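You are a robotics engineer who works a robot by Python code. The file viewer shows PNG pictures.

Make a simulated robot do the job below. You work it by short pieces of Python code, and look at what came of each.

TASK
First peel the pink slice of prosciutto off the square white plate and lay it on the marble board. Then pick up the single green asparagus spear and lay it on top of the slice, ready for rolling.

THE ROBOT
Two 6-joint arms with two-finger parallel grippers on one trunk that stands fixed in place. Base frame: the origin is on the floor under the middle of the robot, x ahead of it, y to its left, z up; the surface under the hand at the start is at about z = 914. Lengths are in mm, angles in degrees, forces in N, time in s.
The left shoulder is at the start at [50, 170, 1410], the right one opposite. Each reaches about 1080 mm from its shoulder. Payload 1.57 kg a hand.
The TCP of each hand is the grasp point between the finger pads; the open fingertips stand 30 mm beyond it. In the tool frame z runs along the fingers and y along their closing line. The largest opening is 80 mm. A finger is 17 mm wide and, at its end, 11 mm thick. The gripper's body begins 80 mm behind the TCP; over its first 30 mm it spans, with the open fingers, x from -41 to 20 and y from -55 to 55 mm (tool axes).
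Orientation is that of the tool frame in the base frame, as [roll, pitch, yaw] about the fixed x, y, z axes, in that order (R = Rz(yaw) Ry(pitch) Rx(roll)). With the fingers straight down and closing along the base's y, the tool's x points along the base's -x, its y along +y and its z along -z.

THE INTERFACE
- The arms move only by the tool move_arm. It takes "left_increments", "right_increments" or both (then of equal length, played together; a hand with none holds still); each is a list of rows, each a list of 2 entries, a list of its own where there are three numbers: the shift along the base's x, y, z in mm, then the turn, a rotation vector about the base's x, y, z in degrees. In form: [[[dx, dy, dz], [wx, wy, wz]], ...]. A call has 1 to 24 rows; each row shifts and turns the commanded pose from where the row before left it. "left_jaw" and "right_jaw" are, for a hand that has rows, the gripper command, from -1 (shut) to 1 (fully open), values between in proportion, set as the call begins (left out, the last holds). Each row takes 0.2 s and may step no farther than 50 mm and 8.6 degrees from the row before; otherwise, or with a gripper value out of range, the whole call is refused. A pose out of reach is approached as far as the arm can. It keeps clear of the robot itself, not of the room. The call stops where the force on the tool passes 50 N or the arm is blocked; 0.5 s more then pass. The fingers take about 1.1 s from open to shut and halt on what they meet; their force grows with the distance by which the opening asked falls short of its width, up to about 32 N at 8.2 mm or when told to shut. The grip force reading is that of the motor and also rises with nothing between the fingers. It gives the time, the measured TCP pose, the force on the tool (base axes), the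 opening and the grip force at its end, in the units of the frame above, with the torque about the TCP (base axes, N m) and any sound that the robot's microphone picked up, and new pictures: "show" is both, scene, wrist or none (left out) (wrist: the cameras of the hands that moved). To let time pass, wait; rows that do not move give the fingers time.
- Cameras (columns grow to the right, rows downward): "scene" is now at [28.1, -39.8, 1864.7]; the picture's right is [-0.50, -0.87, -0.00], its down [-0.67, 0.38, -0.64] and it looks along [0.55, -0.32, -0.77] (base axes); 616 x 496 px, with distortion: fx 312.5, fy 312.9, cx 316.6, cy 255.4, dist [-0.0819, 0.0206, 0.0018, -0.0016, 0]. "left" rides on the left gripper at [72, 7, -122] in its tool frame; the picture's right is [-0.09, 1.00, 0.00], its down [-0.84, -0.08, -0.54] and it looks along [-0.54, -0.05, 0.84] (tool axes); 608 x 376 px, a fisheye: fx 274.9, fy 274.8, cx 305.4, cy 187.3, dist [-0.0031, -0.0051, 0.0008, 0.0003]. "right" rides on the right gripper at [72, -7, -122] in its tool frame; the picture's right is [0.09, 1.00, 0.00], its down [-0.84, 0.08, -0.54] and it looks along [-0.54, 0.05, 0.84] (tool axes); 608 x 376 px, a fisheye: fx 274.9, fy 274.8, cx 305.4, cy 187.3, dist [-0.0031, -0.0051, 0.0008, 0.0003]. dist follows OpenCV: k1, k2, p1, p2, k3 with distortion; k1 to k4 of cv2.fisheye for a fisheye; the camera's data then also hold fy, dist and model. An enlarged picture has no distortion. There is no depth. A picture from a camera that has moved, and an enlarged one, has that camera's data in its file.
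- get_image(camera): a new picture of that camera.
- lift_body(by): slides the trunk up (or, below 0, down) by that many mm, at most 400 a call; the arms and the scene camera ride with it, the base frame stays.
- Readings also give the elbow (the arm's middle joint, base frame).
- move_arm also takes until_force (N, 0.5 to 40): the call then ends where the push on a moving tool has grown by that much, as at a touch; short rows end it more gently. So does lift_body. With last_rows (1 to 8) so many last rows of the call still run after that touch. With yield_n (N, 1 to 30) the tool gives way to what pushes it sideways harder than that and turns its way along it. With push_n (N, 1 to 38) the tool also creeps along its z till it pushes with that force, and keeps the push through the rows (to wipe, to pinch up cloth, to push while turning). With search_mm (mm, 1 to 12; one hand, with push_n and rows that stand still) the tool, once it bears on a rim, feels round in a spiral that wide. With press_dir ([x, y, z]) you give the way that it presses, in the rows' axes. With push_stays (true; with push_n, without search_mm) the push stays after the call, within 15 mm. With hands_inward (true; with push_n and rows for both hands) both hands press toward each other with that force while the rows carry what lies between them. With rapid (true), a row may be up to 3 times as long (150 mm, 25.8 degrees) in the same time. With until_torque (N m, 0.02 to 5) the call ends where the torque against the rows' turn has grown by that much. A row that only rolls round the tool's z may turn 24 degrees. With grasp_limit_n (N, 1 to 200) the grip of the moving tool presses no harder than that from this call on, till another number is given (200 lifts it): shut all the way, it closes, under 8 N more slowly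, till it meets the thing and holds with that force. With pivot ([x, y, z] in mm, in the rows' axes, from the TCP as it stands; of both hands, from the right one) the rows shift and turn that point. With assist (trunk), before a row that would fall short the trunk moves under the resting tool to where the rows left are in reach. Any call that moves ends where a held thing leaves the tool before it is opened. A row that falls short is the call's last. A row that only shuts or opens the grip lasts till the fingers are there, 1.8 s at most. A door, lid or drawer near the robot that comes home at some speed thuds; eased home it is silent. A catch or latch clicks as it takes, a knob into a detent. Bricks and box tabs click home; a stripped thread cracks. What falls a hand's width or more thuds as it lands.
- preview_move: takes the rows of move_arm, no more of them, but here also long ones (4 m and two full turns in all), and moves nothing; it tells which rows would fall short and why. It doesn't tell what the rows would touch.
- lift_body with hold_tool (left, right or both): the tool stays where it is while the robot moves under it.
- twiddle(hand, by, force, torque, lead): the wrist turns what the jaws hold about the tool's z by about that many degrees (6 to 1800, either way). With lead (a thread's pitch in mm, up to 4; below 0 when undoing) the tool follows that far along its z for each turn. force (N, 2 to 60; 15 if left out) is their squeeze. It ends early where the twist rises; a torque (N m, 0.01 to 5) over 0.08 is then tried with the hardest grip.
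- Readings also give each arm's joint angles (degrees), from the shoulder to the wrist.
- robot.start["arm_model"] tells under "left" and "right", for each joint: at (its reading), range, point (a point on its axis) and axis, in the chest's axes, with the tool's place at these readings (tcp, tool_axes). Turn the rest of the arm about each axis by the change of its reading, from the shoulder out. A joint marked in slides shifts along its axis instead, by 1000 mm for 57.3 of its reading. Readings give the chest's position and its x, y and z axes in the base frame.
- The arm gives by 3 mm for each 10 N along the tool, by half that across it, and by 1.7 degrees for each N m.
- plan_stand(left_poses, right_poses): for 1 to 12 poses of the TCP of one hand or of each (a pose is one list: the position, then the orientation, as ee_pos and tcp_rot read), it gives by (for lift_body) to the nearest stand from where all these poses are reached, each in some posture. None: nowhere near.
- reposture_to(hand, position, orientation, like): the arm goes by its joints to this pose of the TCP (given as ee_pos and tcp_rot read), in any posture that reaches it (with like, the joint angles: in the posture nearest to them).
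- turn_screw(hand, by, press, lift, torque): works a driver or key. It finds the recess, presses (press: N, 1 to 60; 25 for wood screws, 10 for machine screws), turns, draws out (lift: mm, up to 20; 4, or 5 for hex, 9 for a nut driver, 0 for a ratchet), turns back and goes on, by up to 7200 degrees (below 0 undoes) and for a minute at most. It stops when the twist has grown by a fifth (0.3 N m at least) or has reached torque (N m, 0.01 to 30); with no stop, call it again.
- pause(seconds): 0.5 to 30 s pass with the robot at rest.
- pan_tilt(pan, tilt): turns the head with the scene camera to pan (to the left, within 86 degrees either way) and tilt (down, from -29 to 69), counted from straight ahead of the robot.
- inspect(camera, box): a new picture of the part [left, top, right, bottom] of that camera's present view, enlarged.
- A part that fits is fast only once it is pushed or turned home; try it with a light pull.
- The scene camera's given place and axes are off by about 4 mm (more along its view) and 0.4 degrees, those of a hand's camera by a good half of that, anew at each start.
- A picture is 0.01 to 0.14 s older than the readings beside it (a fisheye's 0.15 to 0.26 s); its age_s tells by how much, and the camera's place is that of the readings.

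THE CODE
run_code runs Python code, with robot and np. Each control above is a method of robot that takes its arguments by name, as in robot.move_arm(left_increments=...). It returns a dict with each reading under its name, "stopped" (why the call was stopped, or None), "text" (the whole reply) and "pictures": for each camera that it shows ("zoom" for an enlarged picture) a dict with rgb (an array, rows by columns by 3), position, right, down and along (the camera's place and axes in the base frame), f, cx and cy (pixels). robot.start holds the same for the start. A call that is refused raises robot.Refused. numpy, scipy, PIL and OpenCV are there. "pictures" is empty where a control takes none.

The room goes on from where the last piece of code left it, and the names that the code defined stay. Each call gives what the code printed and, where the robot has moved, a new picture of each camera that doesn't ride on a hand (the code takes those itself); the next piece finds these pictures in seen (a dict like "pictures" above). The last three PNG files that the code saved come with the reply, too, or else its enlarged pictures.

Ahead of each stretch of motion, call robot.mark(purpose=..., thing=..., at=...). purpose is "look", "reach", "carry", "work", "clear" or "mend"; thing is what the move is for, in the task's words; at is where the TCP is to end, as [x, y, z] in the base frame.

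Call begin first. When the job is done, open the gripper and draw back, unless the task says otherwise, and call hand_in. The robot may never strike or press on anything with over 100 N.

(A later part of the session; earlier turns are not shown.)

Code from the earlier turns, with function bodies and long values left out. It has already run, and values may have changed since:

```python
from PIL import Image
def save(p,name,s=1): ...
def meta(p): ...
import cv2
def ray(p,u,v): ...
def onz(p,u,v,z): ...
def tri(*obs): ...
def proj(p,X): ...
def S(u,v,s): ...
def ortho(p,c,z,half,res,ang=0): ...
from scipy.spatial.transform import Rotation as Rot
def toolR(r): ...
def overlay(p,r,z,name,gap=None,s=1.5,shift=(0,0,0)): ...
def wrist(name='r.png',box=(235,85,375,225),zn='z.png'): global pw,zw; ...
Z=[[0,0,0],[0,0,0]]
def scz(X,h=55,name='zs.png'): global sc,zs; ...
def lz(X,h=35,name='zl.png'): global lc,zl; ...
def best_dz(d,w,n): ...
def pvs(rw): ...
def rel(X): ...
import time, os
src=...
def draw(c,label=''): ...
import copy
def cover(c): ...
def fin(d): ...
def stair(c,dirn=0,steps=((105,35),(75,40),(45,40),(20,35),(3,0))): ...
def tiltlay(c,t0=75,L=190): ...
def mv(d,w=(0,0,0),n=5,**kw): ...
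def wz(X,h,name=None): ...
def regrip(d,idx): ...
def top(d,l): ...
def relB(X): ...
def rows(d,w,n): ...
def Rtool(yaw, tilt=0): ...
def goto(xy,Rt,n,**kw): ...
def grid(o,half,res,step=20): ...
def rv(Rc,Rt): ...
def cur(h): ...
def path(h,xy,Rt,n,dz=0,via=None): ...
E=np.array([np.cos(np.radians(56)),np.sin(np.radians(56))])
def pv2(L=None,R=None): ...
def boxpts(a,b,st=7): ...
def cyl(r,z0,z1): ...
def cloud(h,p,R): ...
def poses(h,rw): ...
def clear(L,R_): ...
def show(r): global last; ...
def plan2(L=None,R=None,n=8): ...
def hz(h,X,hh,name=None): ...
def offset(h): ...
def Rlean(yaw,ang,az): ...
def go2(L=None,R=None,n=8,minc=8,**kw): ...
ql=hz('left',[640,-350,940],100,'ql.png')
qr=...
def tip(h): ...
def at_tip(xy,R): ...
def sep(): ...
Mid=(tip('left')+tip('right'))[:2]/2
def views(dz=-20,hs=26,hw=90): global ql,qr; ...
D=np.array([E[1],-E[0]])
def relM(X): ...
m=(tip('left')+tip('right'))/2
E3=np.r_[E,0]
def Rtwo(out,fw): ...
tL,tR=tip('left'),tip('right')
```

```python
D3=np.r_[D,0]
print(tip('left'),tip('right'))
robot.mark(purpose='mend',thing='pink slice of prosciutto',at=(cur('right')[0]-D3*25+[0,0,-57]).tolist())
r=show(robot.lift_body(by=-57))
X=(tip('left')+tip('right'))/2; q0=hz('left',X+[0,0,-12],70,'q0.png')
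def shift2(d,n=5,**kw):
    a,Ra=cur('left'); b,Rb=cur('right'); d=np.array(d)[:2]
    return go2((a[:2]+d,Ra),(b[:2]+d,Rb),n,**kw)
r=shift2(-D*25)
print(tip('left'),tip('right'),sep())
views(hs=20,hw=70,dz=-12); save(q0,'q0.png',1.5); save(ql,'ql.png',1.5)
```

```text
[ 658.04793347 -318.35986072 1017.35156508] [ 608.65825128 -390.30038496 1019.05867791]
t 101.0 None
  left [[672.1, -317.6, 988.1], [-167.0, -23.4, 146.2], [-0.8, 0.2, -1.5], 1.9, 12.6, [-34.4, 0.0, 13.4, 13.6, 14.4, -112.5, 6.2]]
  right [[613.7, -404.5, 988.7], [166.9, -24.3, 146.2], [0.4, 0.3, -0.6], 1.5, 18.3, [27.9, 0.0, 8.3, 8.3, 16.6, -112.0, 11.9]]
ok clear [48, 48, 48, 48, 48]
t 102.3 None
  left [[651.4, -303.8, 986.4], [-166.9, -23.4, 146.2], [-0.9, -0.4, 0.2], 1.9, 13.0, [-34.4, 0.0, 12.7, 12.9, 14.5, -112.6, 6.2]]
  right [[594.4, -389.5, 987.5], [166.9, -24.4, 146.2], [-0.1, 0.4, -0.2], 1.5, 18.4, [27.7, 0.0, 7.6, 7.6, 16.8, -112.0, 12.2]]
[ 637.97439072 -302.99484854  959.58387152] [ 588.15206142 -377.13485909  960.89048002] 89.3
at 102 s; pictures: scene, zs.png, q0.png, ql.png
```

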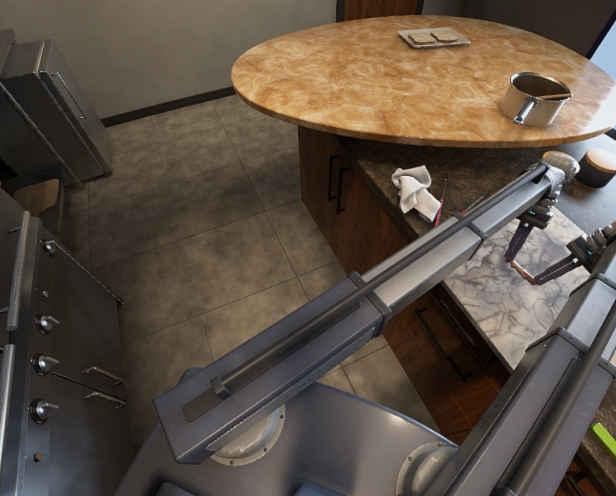

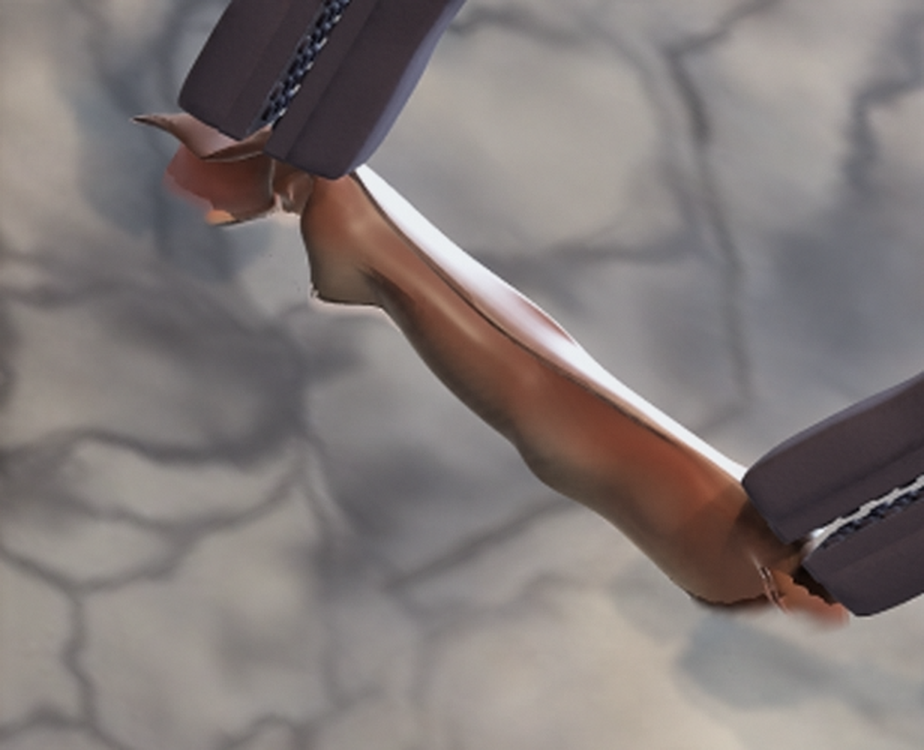

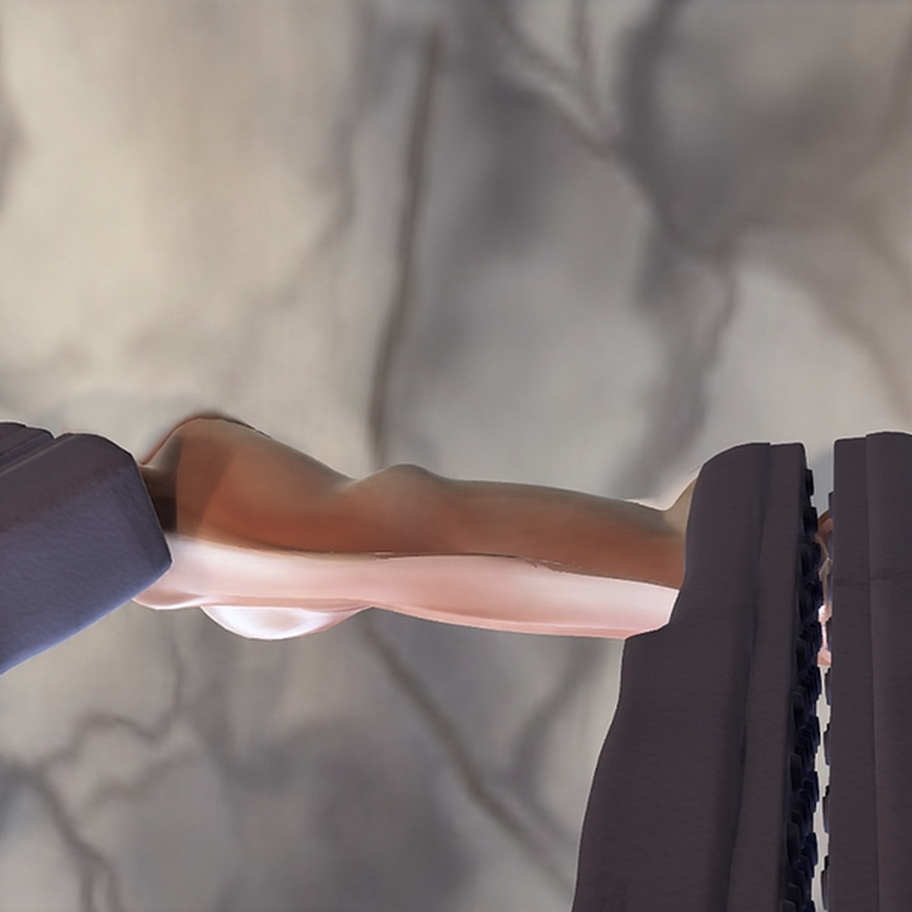

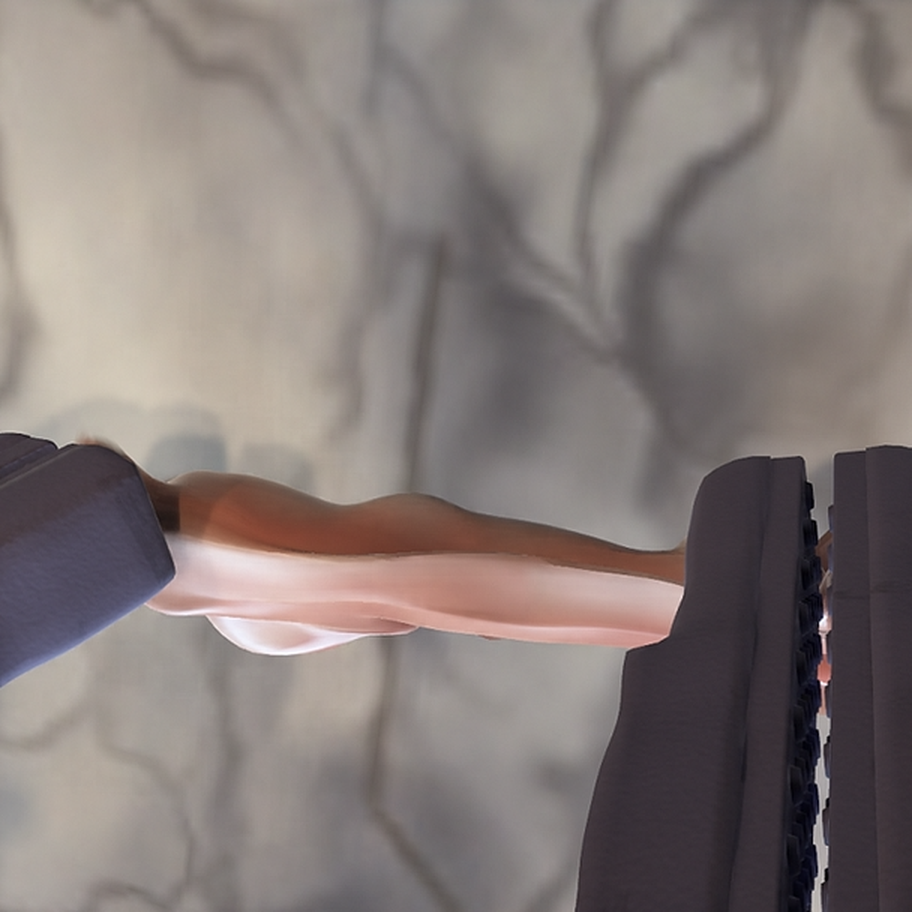

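```python
robot.mark(purpose='mend',thing='pink slice of prosciutto',at=(cur('right')[0]+D3*15+[0,0,-15]).tolist())
r=shift2(D*20,n=4)
tL,tR=tip('left'),tip('right')
r=go2(at_tip(tL+D3*7,Rtwo(16,0)),at_tip(tR+D3*7,Rtwo(-16,0)),6)
print(tip('left'),tip('right'),sep())
views(hs=22,hw=80,dz=-5)
```

```text
ok clear [46, 46, 46, 46]
t 104.2 None
  left [[667.6, -315.0, 987.8], [-166.9, -23.4, 146.2], [-0.7, -0.8, -0.7], 1.9, 12.8, [-34.4, 0.0, 13.3, 13.5, 14.5, -112.6, 6.2]]
  right [[610.4, -401.7, 988.5], [166.9, -24.3, 146.2], [-0.6, -0.6, -0.5], 1.5, 18.8, [28.0, 0.0, 8.2, 8.2, 16.6, -112.1, 11.8]]
ok clear [47, 47, 47, 47, 47, 47]
t 106.0 None
  left [[663.9, -312.2, 971.6], [-164.2, 0.2, 145.6], [-0.2, 0.1, -0.6], 1.9, 13.0, [-33.6, 0.0, 10.7, 10.9, 15.8, -89.9, -0.7]]
  right [[604.4, -399.3, 971.6], [164.0, 0.3, 146.0], [-0.1, -0.2, 0.1], 1.5, 18.9, [28.1, 0.0, 5.4, 5.4, 15.9, -88.1, 5.6]]
[ 659.36826028 -318.996791    942.73363606] [ 609.14921325 -392.52902301  942.76254442] 89.0
at 106 s; pictures: scene, ql.png, qr.png, zs.png
```

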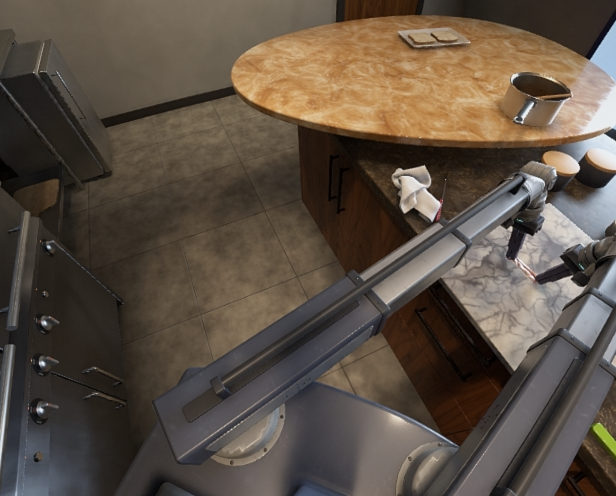

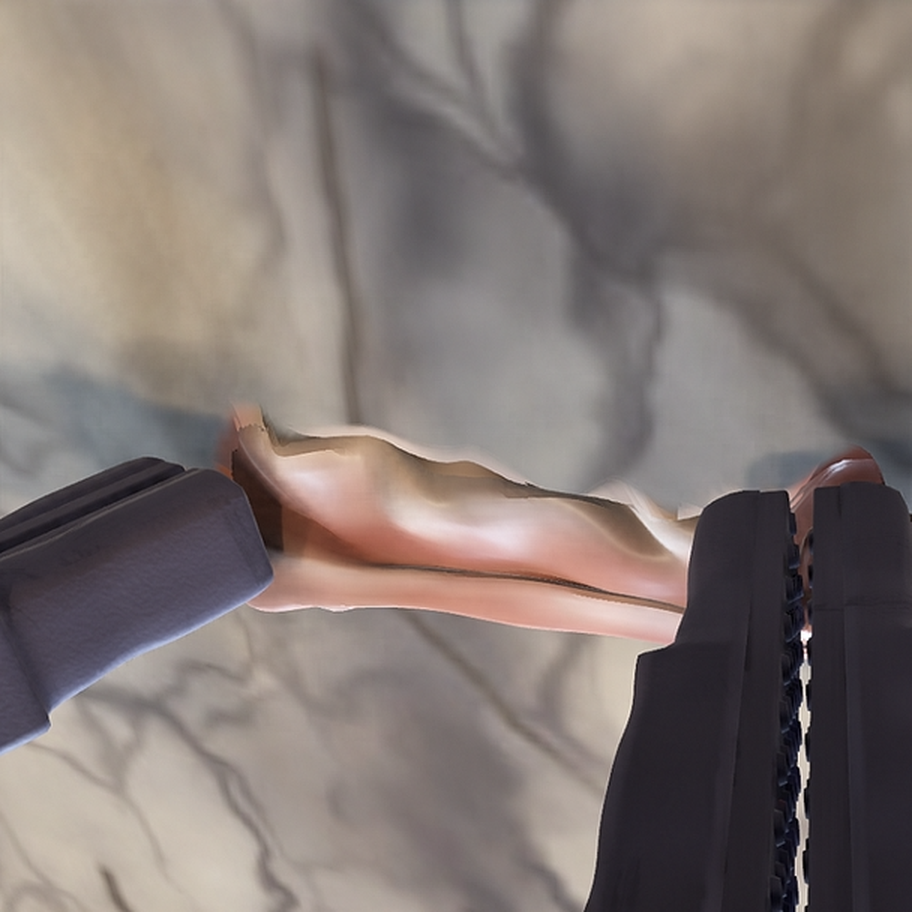

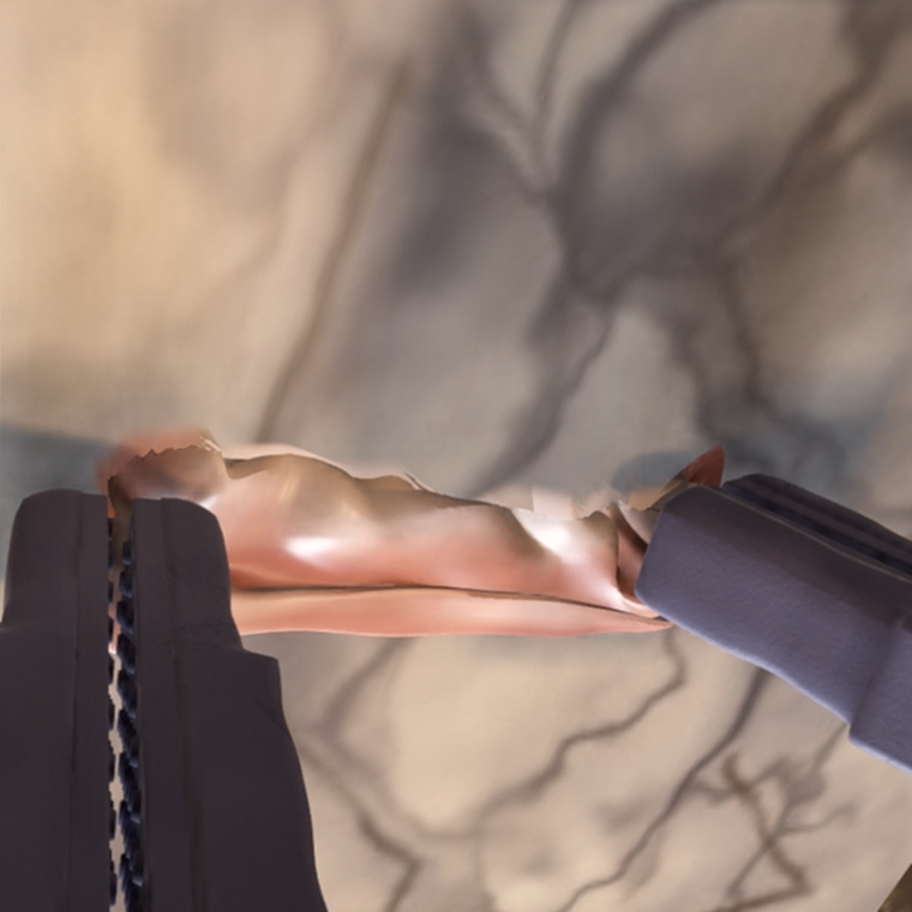

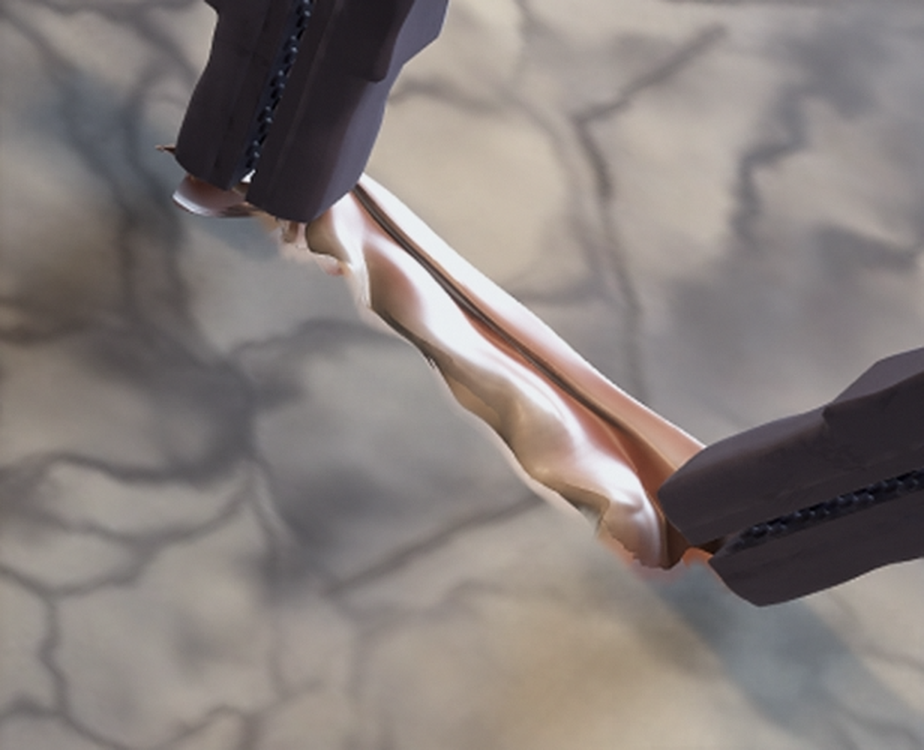

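```python
tL=tip('left')
robot.mark(purpose='mend',thing='pink slice of prosciutto',at=(tL+E3*35+[0,0,50]).tolist())
r=show(robot.move_arm(left_increments=[Z],left_jaw=16/40-1))
r=go2((*at_tip(tL+E3*22+D3*22,Rtwo(30,0)),at_tip(tL,Rtwo(23,0))[0]),None,6)
X=tL-E3*25; X[2]=938
ql=hz('left',X,80,'ql.png'); qr=hz('right',X,70,'qr.png'); scz(X,h=22)
```

```text
t 106.7 None
  left [[663.8, -312.2, 971.6], [-164.2, 0.1, 145.6], [0.2, -0.3, 0.7], 15.4, 0.0, [-33.7, 0.0, 10.7, 10.9, 15.8, -90.0, -0.6]]
  right [[604.3, -399.3, 971.6], [164.0, 0.2, 146.0], [0.6, 0.1, -0.2], 1.5, 18.2, [28.1, 0.0, 5.4, 5.4, 15.9, -88.1, 5.6]]
ok clear [46, 48, 54, 65, 73, 76]
t 108.3 None
  left [[699.4, -300.6, 993.5], [-149.8, -0.1, 146.1], [-0.2, 0.3, -0.1], 15.4, 0.1, [-28.0, 0.0, 11.5, 11.7, 30.1, -92.9, -5.0]]
  right [[604.4, -399.2, 971.6], [164.0, 0.2, 146.0], [0.2, -0.7, -0.6], 1.5, 18.8, [28.1, 0.0, 5.4, 5.4, 15.9, -88.1, 5.6]]
at 108 s; pictures: scene, ql.png, qr.png, zs.png
```

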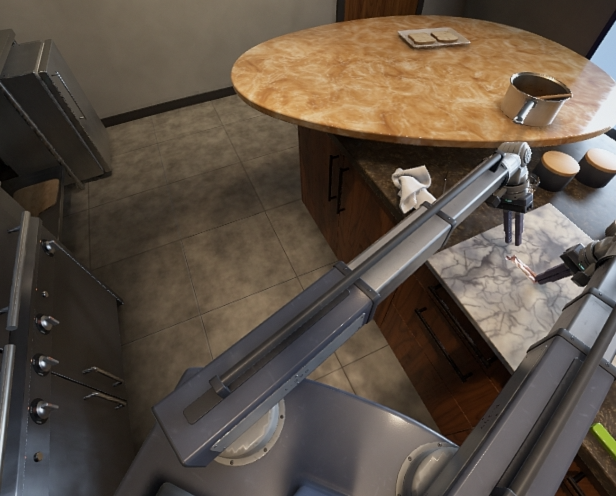

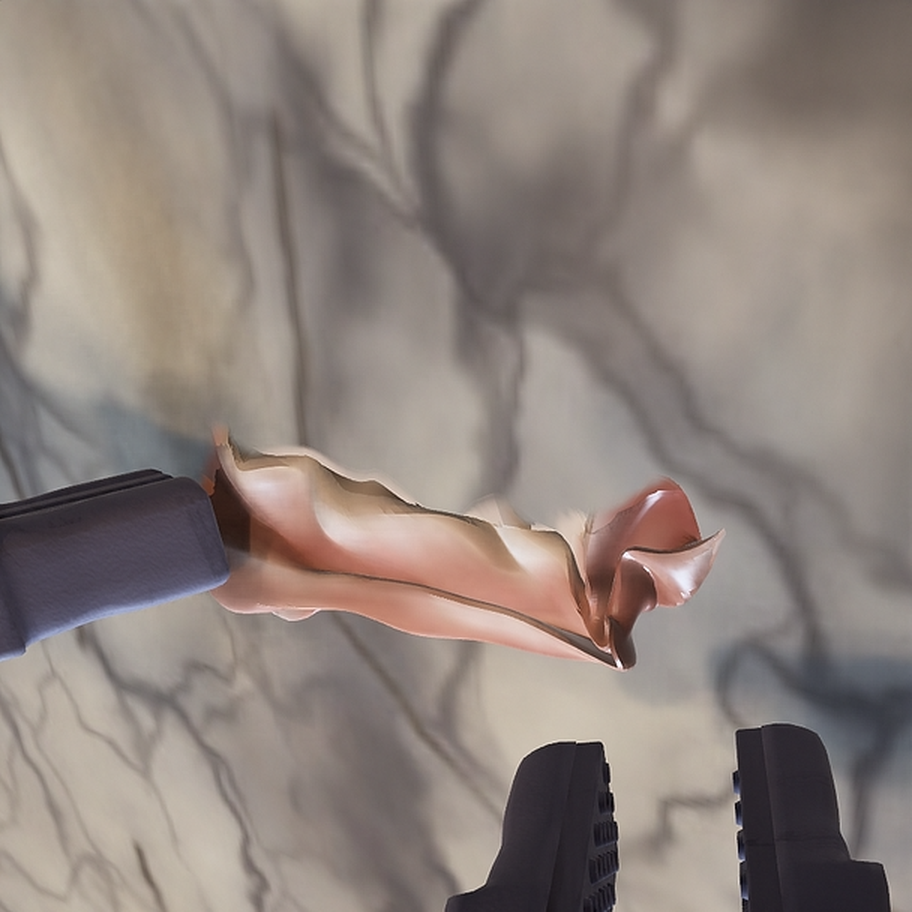

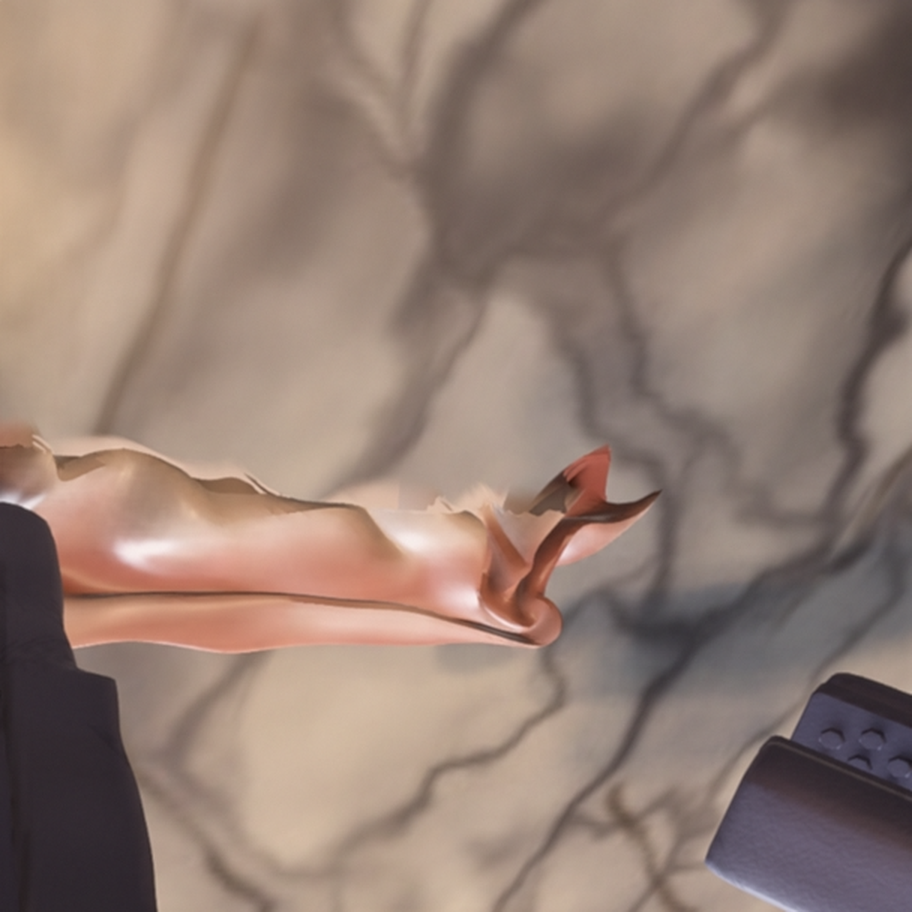

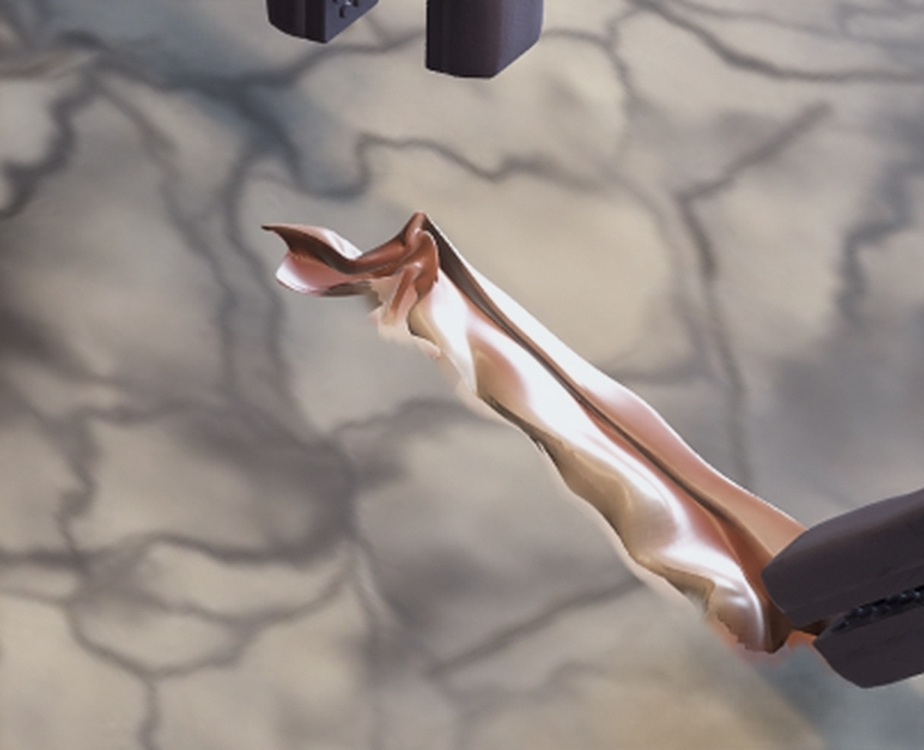

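```python
src5=src.replace("hw=42","hw=40").replace("h=9*min(1,(170-u)/90)","h=13*min(1,(190-u)/90)").replace("abs(us-4)<10)[0] for k in(-1,0,1)","abs(us-0)<12)[0] for k in(0,)")
NS={}; exec(src5,NS); Cl0=NS['Cloth']
def sub(g):
    for ax in (0,1):
        g=np.moveaxis(g,ax,0)
        for _ in range(2):
            o=np.zeros((2*len(g)-1,)+g.shape[1:]); o[1::2]=(g[:-1]+g[1:])/2; o[0]=g[0]; o[-1]=g[-1]; o[2:-1:2]=(g[:-2]+6*g[1:-1]+g[2:])/8; g=o
        g=np.moveaxis(g,0,ax)
    return g
def draw2(c,view=2,label='',smooth=True):
    g=c.x.reshape(c.nu,c.nv,3); g=sub(g) if smooth else g; ctr=(c.x.max(0)+c.x.min(0))/2; g=g-ctr
    a,b,dp=[np.array(q) for q in (([0,-1,0],[0,0,-1],[1,0,0]),([1,0,0],[0,0,-1],[0,1,0]),([1,0,0],[0,-1,0],[0,0,-1]))[view]]
    Q=np.stack([g[:-1,:-1],g[1:,:-1],g[1:,1:],g[:-1,1:]],2); vv=np.broadcast_to(np.linspace(0,1,Q.shape[1]),Q.shape[:2]).ravel(); Q=Q.reshape(-1,4,3)
    N=np.cross(Q[:,2]-Q[:,0],Q[:,3]-Q[:,1]); N/=np.linalg.norm(N,axis=1)[:,None]+1e-9
    im=np.full((240,240,3),255,np.uint8); uv=np.stack([Q@a,Q@b],-1)*1.2+120
    for k in np.argsort(-(Q.mean(1)@dp)):
        col=np.array([np.interp(vv[k],[0,.5,.85,1],q) for q in ([170,230,230,240],[40,130,150,230],[40,100,130,180])])*(0.5+0.5*abs(N[k]@dp))
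        cv2.fillConvexPoly(im,uv[k].round().astype(np.int32),tuple(int(q) for q in col))
    cv2.putText(im,label,(2,12),0,0.42,(0,0,0)); return im
ims=[]; t=time.time(); laid={}
for key in [(0.,13,7,1e5),(0.,13,7,2e6),(3.,13,7,1e5),(3.,13,7,2e6),(0.,19,9,5e5),(0.,10,5,5e5)]:
    c=Cl0(Lg=key[0],mu=.4,nu=key[1],nv=key[2],oval=False); c.k=c.m*key[3]
    c.go([0,0,45,0,0,0],.6); sl=156-c.x[:,0].max(); c.go([0,0,220,0,0,0],1.8); c.go([0,0,220,0,0,0],.5)
    row=[draw2(c,0,f'{key}'),draw2(c,1,f'slid {sl:.0f} len {220-c.x[:,2].min():.0f}')]
    d=stair(c,0,((105,45),(80,45),(55,45),(28,40),(7,0))); laid[key]=d
    row+=[draw2(d,2,f'{cover(d):.2f}'),draw2(d,2,'',False),draw2(d,1)]
    e=copy.deepcopy(d); j=d.nv//2; ctr=regrip(e,[1*d.nv+j,int(d.nu*.7)*d.nv+j+1]); e.go([ctr[0],ctr[1],80,0,0,0],1.); e.go(e.pose,.5); row.append(draw2(e,1,f'hang {80-e.x[:,2].min():.0f}'))
    ims.append(np.hstack(row))
print(time.time()-t)
Image.fromarray(np.vstack(ims)).save('sim.png')
```

```text
21.82180142402649
at 108 s; pictures: sim.png
```

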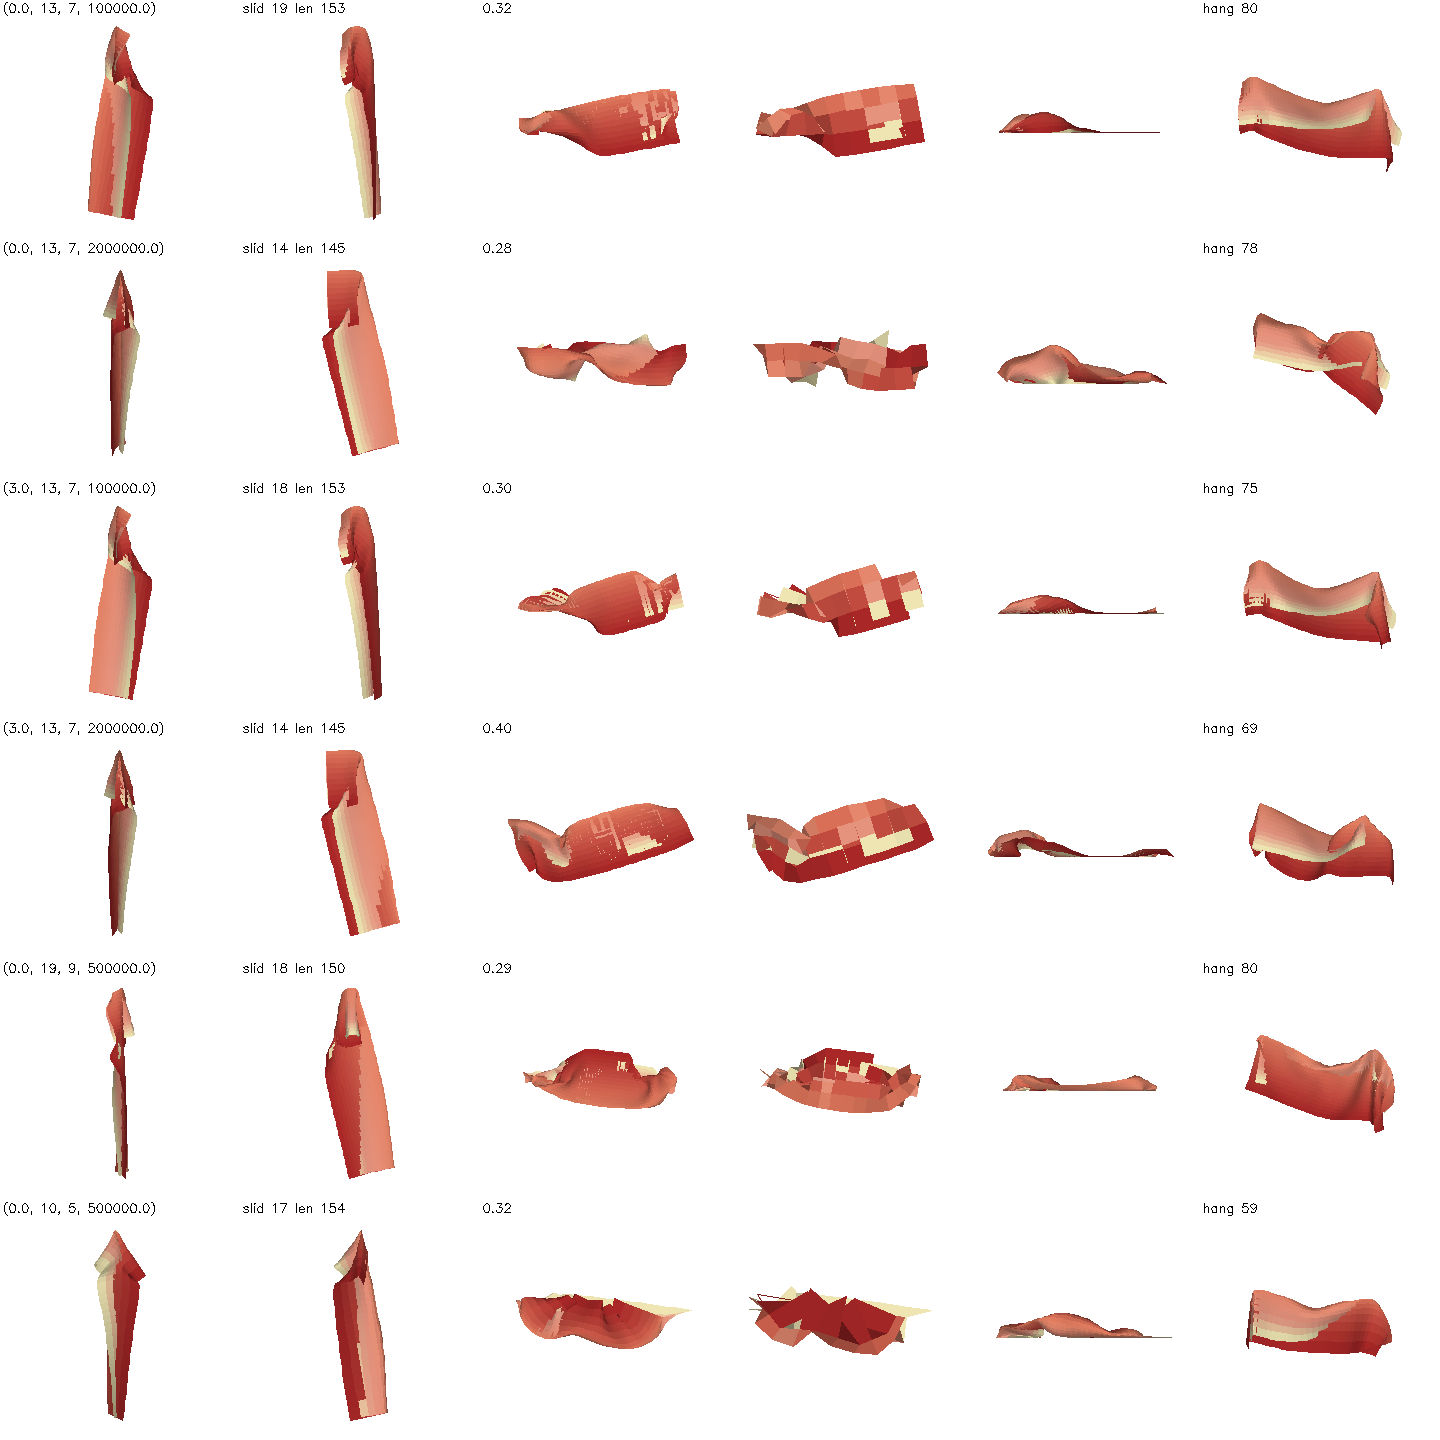

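```python
O=tip('right'); O[2]=935
def relO(X): 
    d=np.array(X)-O; return np.round([d[:2]@E,d[:2]@D,d[2]],1)
for nm,a,b,c in [('beak',(263,226),(725,530),(661,492)),('leaf',(277,280),(668,478),(608,448)),('peak',(421,214),(625,667),(548,640))]:
    X,e=tri((zs,*S(*a,1.5)),(ql,*S(*b,1.5)),(qr,*S(*c,1.5))); print(nm,e,X,relO(X))
X=O+E3*95+[0,0,5]
q1=hz('left',X,30,'q1.png'); q2=hz('right',X,30,'q2.png'); scz(X,h=10)
```

```text
beak [0.5, 1.3, 0.9] [ 666.4 -305.5  939.3] [104.1  -1.1   4.3]
leaf [0.7, 1.4, 1.3] [ 656.3 -309.6  937.5] [95.  -7.2  2.5]
peak [0.5, 0.7, 0.4] [ 673.6 -329.   945.2] [88.6 18.  10.2]
at 108 s; pictures: q1.png, q2.png, zs.png
```

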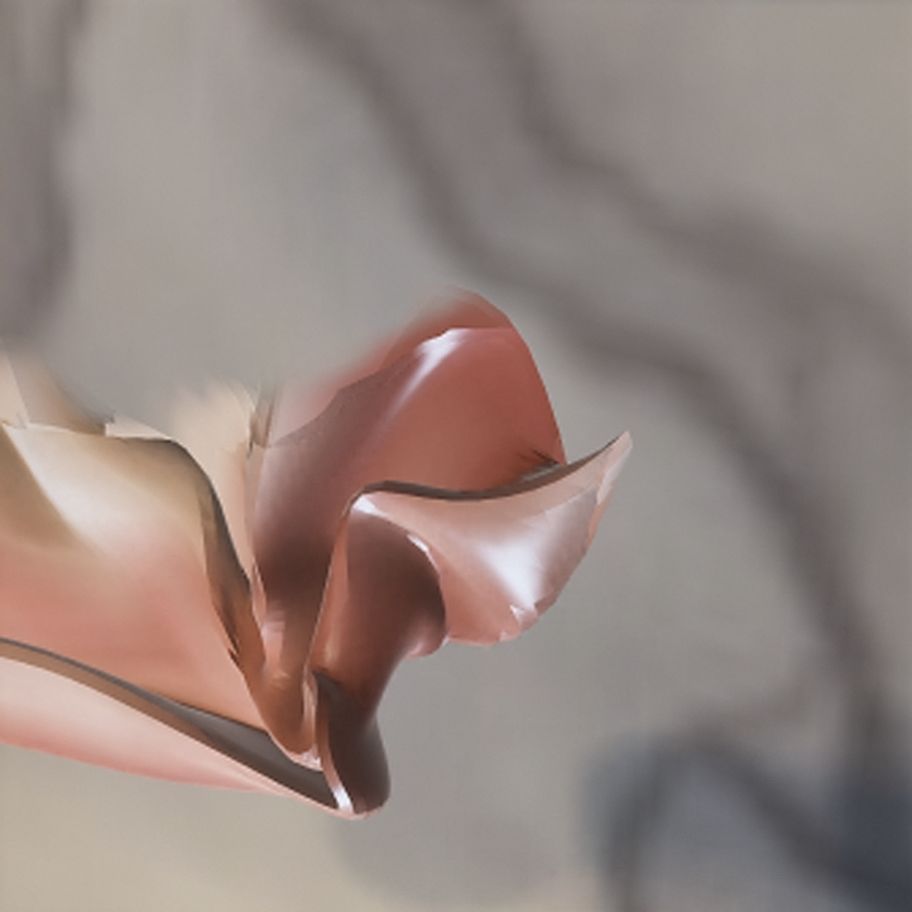

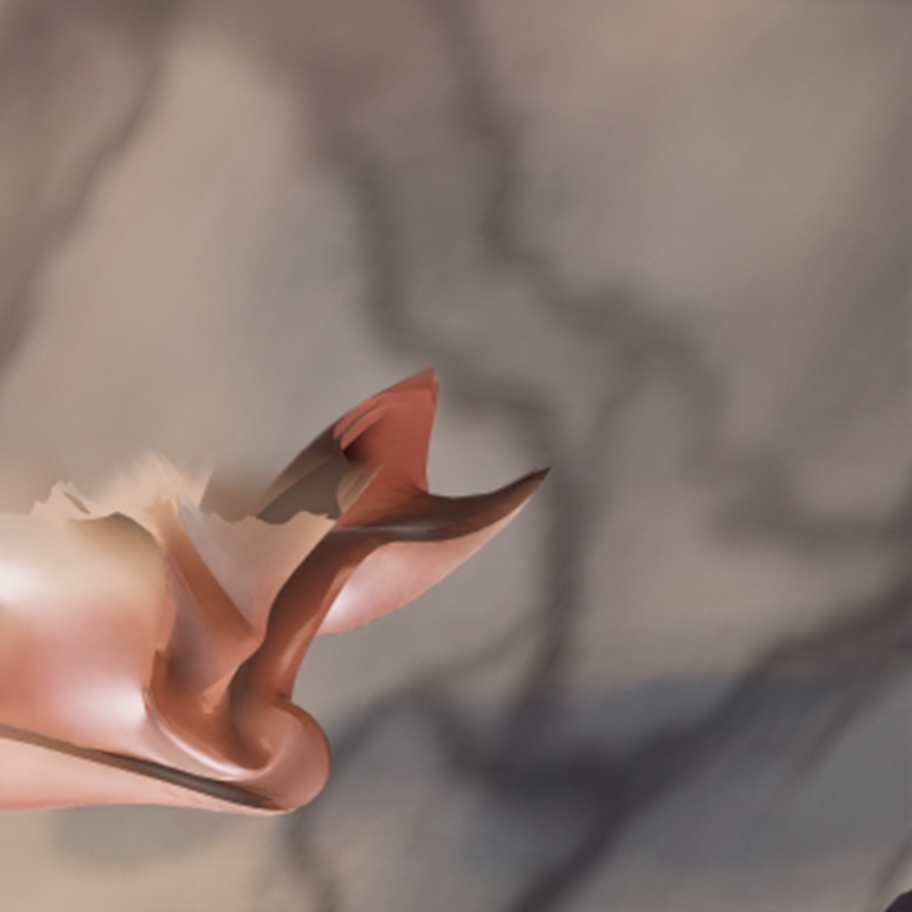

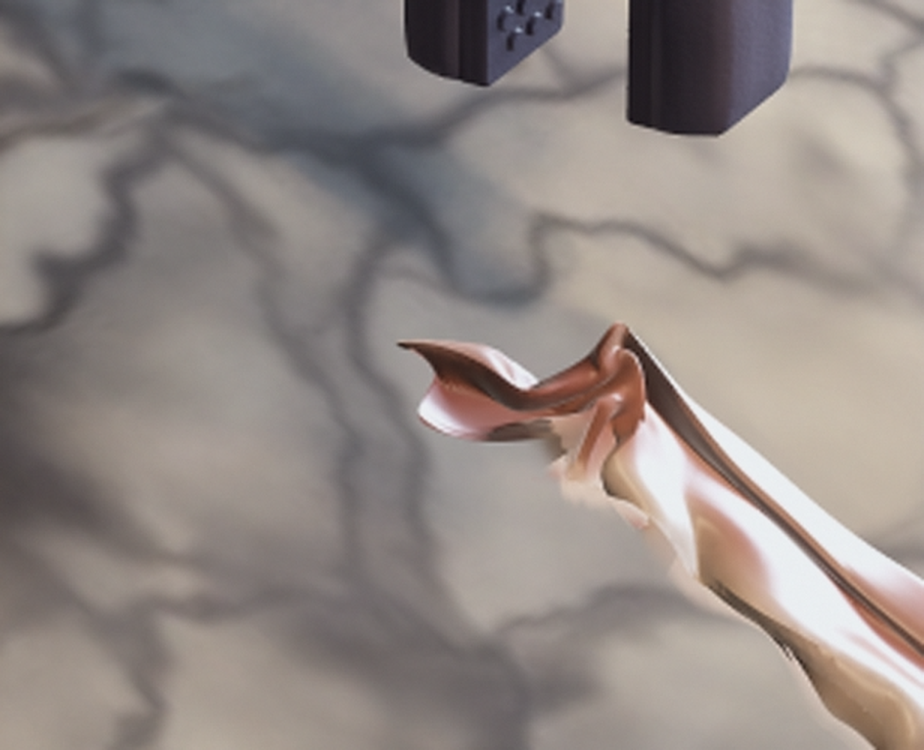

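```python
G2=O+E3*101.5+D3*(-1)
robot.mark(purpose='mend',thing='pink slice of prosciutto',at=(G2+[0,0,32]).tolist())
r=go2(at_tip(G2,Rlean(56,24,56)),None,14,left_jaw=28/40-1)
r=go2(at_tip(G2,Rlean(56,11,56)),None,5)
print(relO(tip('left')))
ql=hz('left',G2,60,'ql.png'); qr=hz('right',G2-E3*10,50,'qr.png'); scz(G2,h=14)
```

```text
ok clear [76, 76, 74, 72, 70, 70, 69, 69, 69, 70, 71, 72, 72, 72]
t 111.4 None
  left [[671.5, -295.5, 982.9], [179.8, 24.0, 56.0], [-0.5, 0.2, -0.2], 27.6, 0.0, [-30.2, 0.0, 10.6, 10.8, 24.1, -91.3, -93.5]]
  right [[604.3, -399.2, 971.6], [164.0, 0.2, 146.0], [-0.3, 0.1, -0.2], 1.5, 18.8, [28.1, 0.0, 5.4, 5.4, 15.9, -88.1, 5.6]]
ok clear [73, 73, 72, 72, 72]
t 112.7 None
  left [[666.5, -303.8, 967.7], [-179.8, 11.0, 56.1], [-0.2, 0.6, 0.9], 27.6, 0.1, [-34.4, 0.0, 10.7, 10.9, 11.0, -90.0, -89.6]]
  right [[604.3, -399.2, 971.6], [164.0, 0.2, 146.0], [0.0, 0.0, 0.7], 1.5, 18.6, [28.1, 0.0, 5.4, 5.4, 15.9, -88.1, 5.6]]
[99.8 -2.1  3.3]
at 113 s; pictures: scene, ql.png, qr.png, zs.png
```

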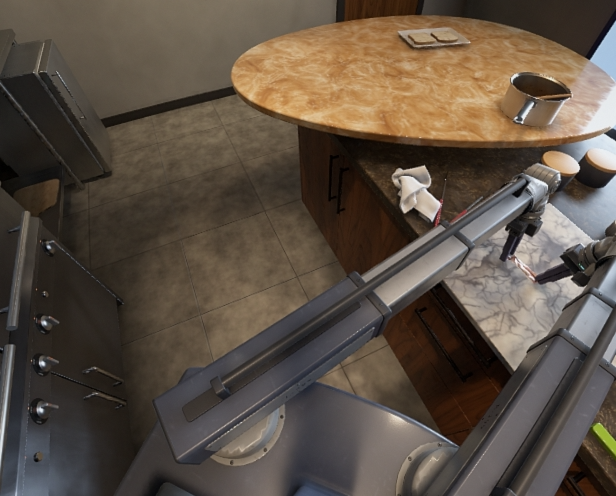

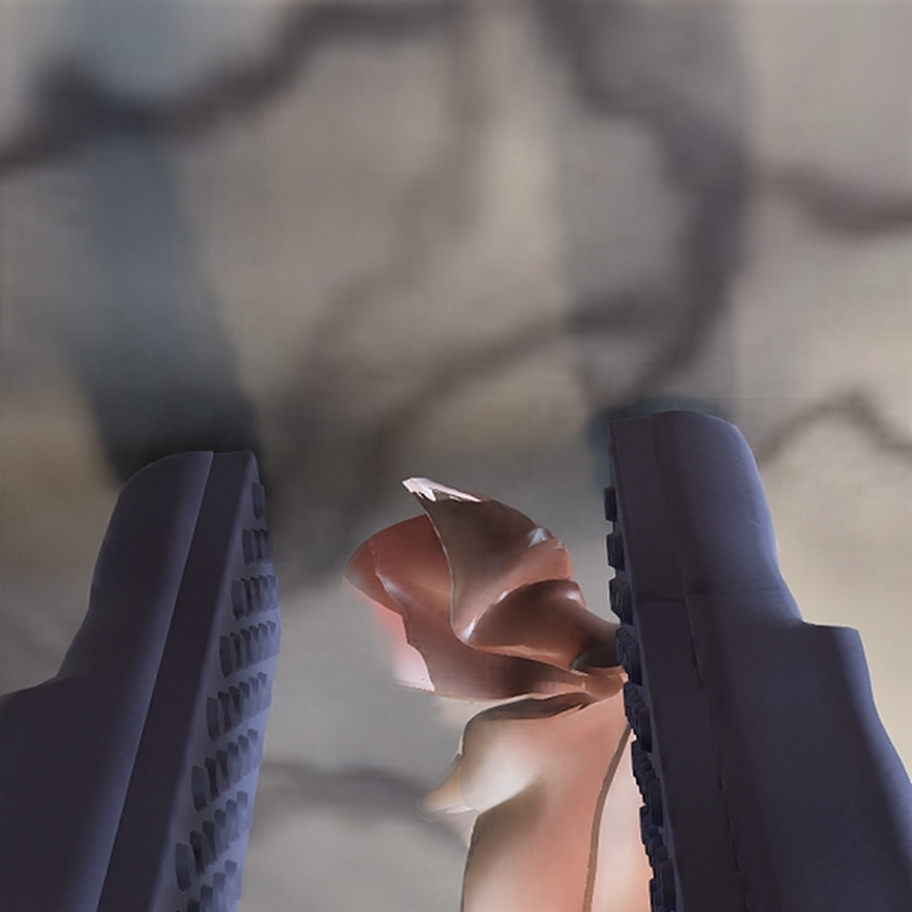

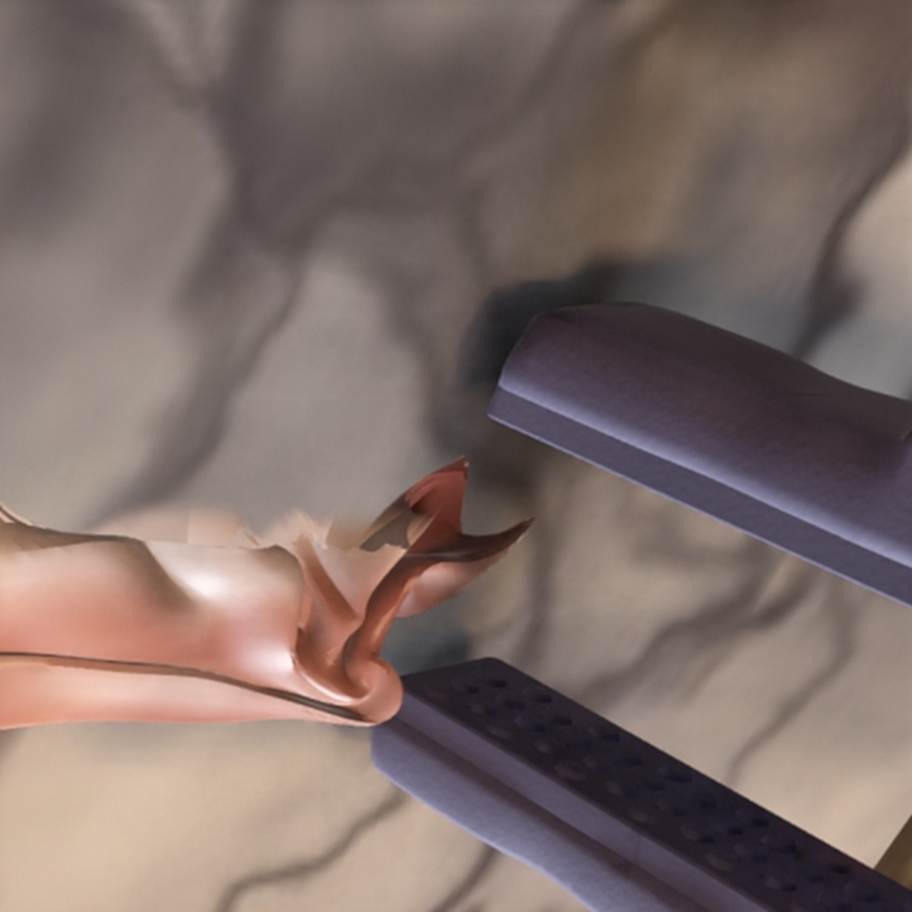

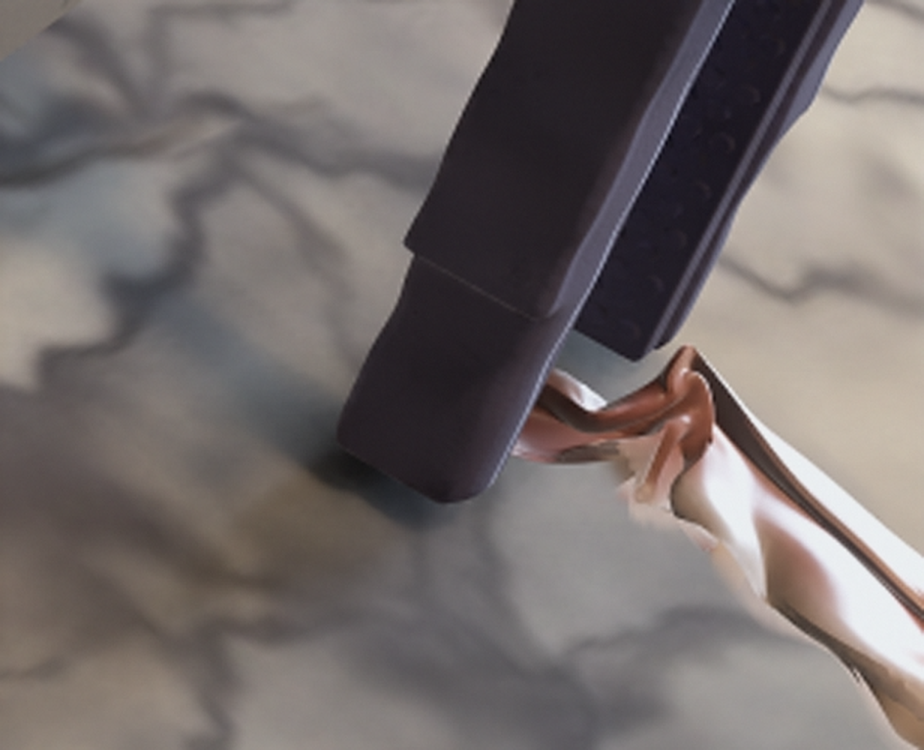

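```python
r=show(robot.move_arm(left_increments=[Z],left_jaw=-1,grasp_limit_n=12))
q0=hz('right',G2-E3*10,50,'q0.png')
if r['left_finger_gap']>0.9:
    robot.mark(purpose='mend',thing='pink slice of prosciutto',at=(G2+E3*30+[0,0,34]).tolist())
    r=go2(at_tip(O+E3*125+D3*3,Rlean(56,15,56)),None,5)
print(relO(tip('left')),sep())
X=O+E3*75
qr=hz('right',X,75,'qr.png'); scz(X,h=24)
```

```text
t 115.1 None
  left [[666.5, -303.8, 967.7], [-179.8, 11.0, 56.1], [0.5, -0.3, 0.0], 1.7, 13.7, [-34.4, 0.0, 10.7, 10.9, 11.1, -90.0, -89.6]]
  right [[604.3, -399.3, 971.6], [164.0, 0.2, 146.0], [0.0, 1.2, -0.4], 1.5, 18.7, [28.1, 0.0, 5.4, 5.4, 15.9, -88.1, 5.6]]
ok clear [72, 78, 87, 93, 95]
t 116.4 None
  left [[686.2, -285.0, 971.9], [-180.0, 15.1, 55.9], [0.7, 0.0, 0.5], 1.7, 13.4, [-31.3, 0.0, 10.8, 11.0, 15.2, -90.7, -92.7]]
  right [[604.3, -399.2, 971.6], [164.0, 0.2, 146.0], [0.3, 0.3, -0.4], 1.5, 18.4, [28.1, 0.0, 5.4, 5.4, 15.9, -88.1, 5.6]]
[124.3   3.8   7.9] 124.5
at 116 s; pictures: scene, q0.png, qr.png, zs.png
```

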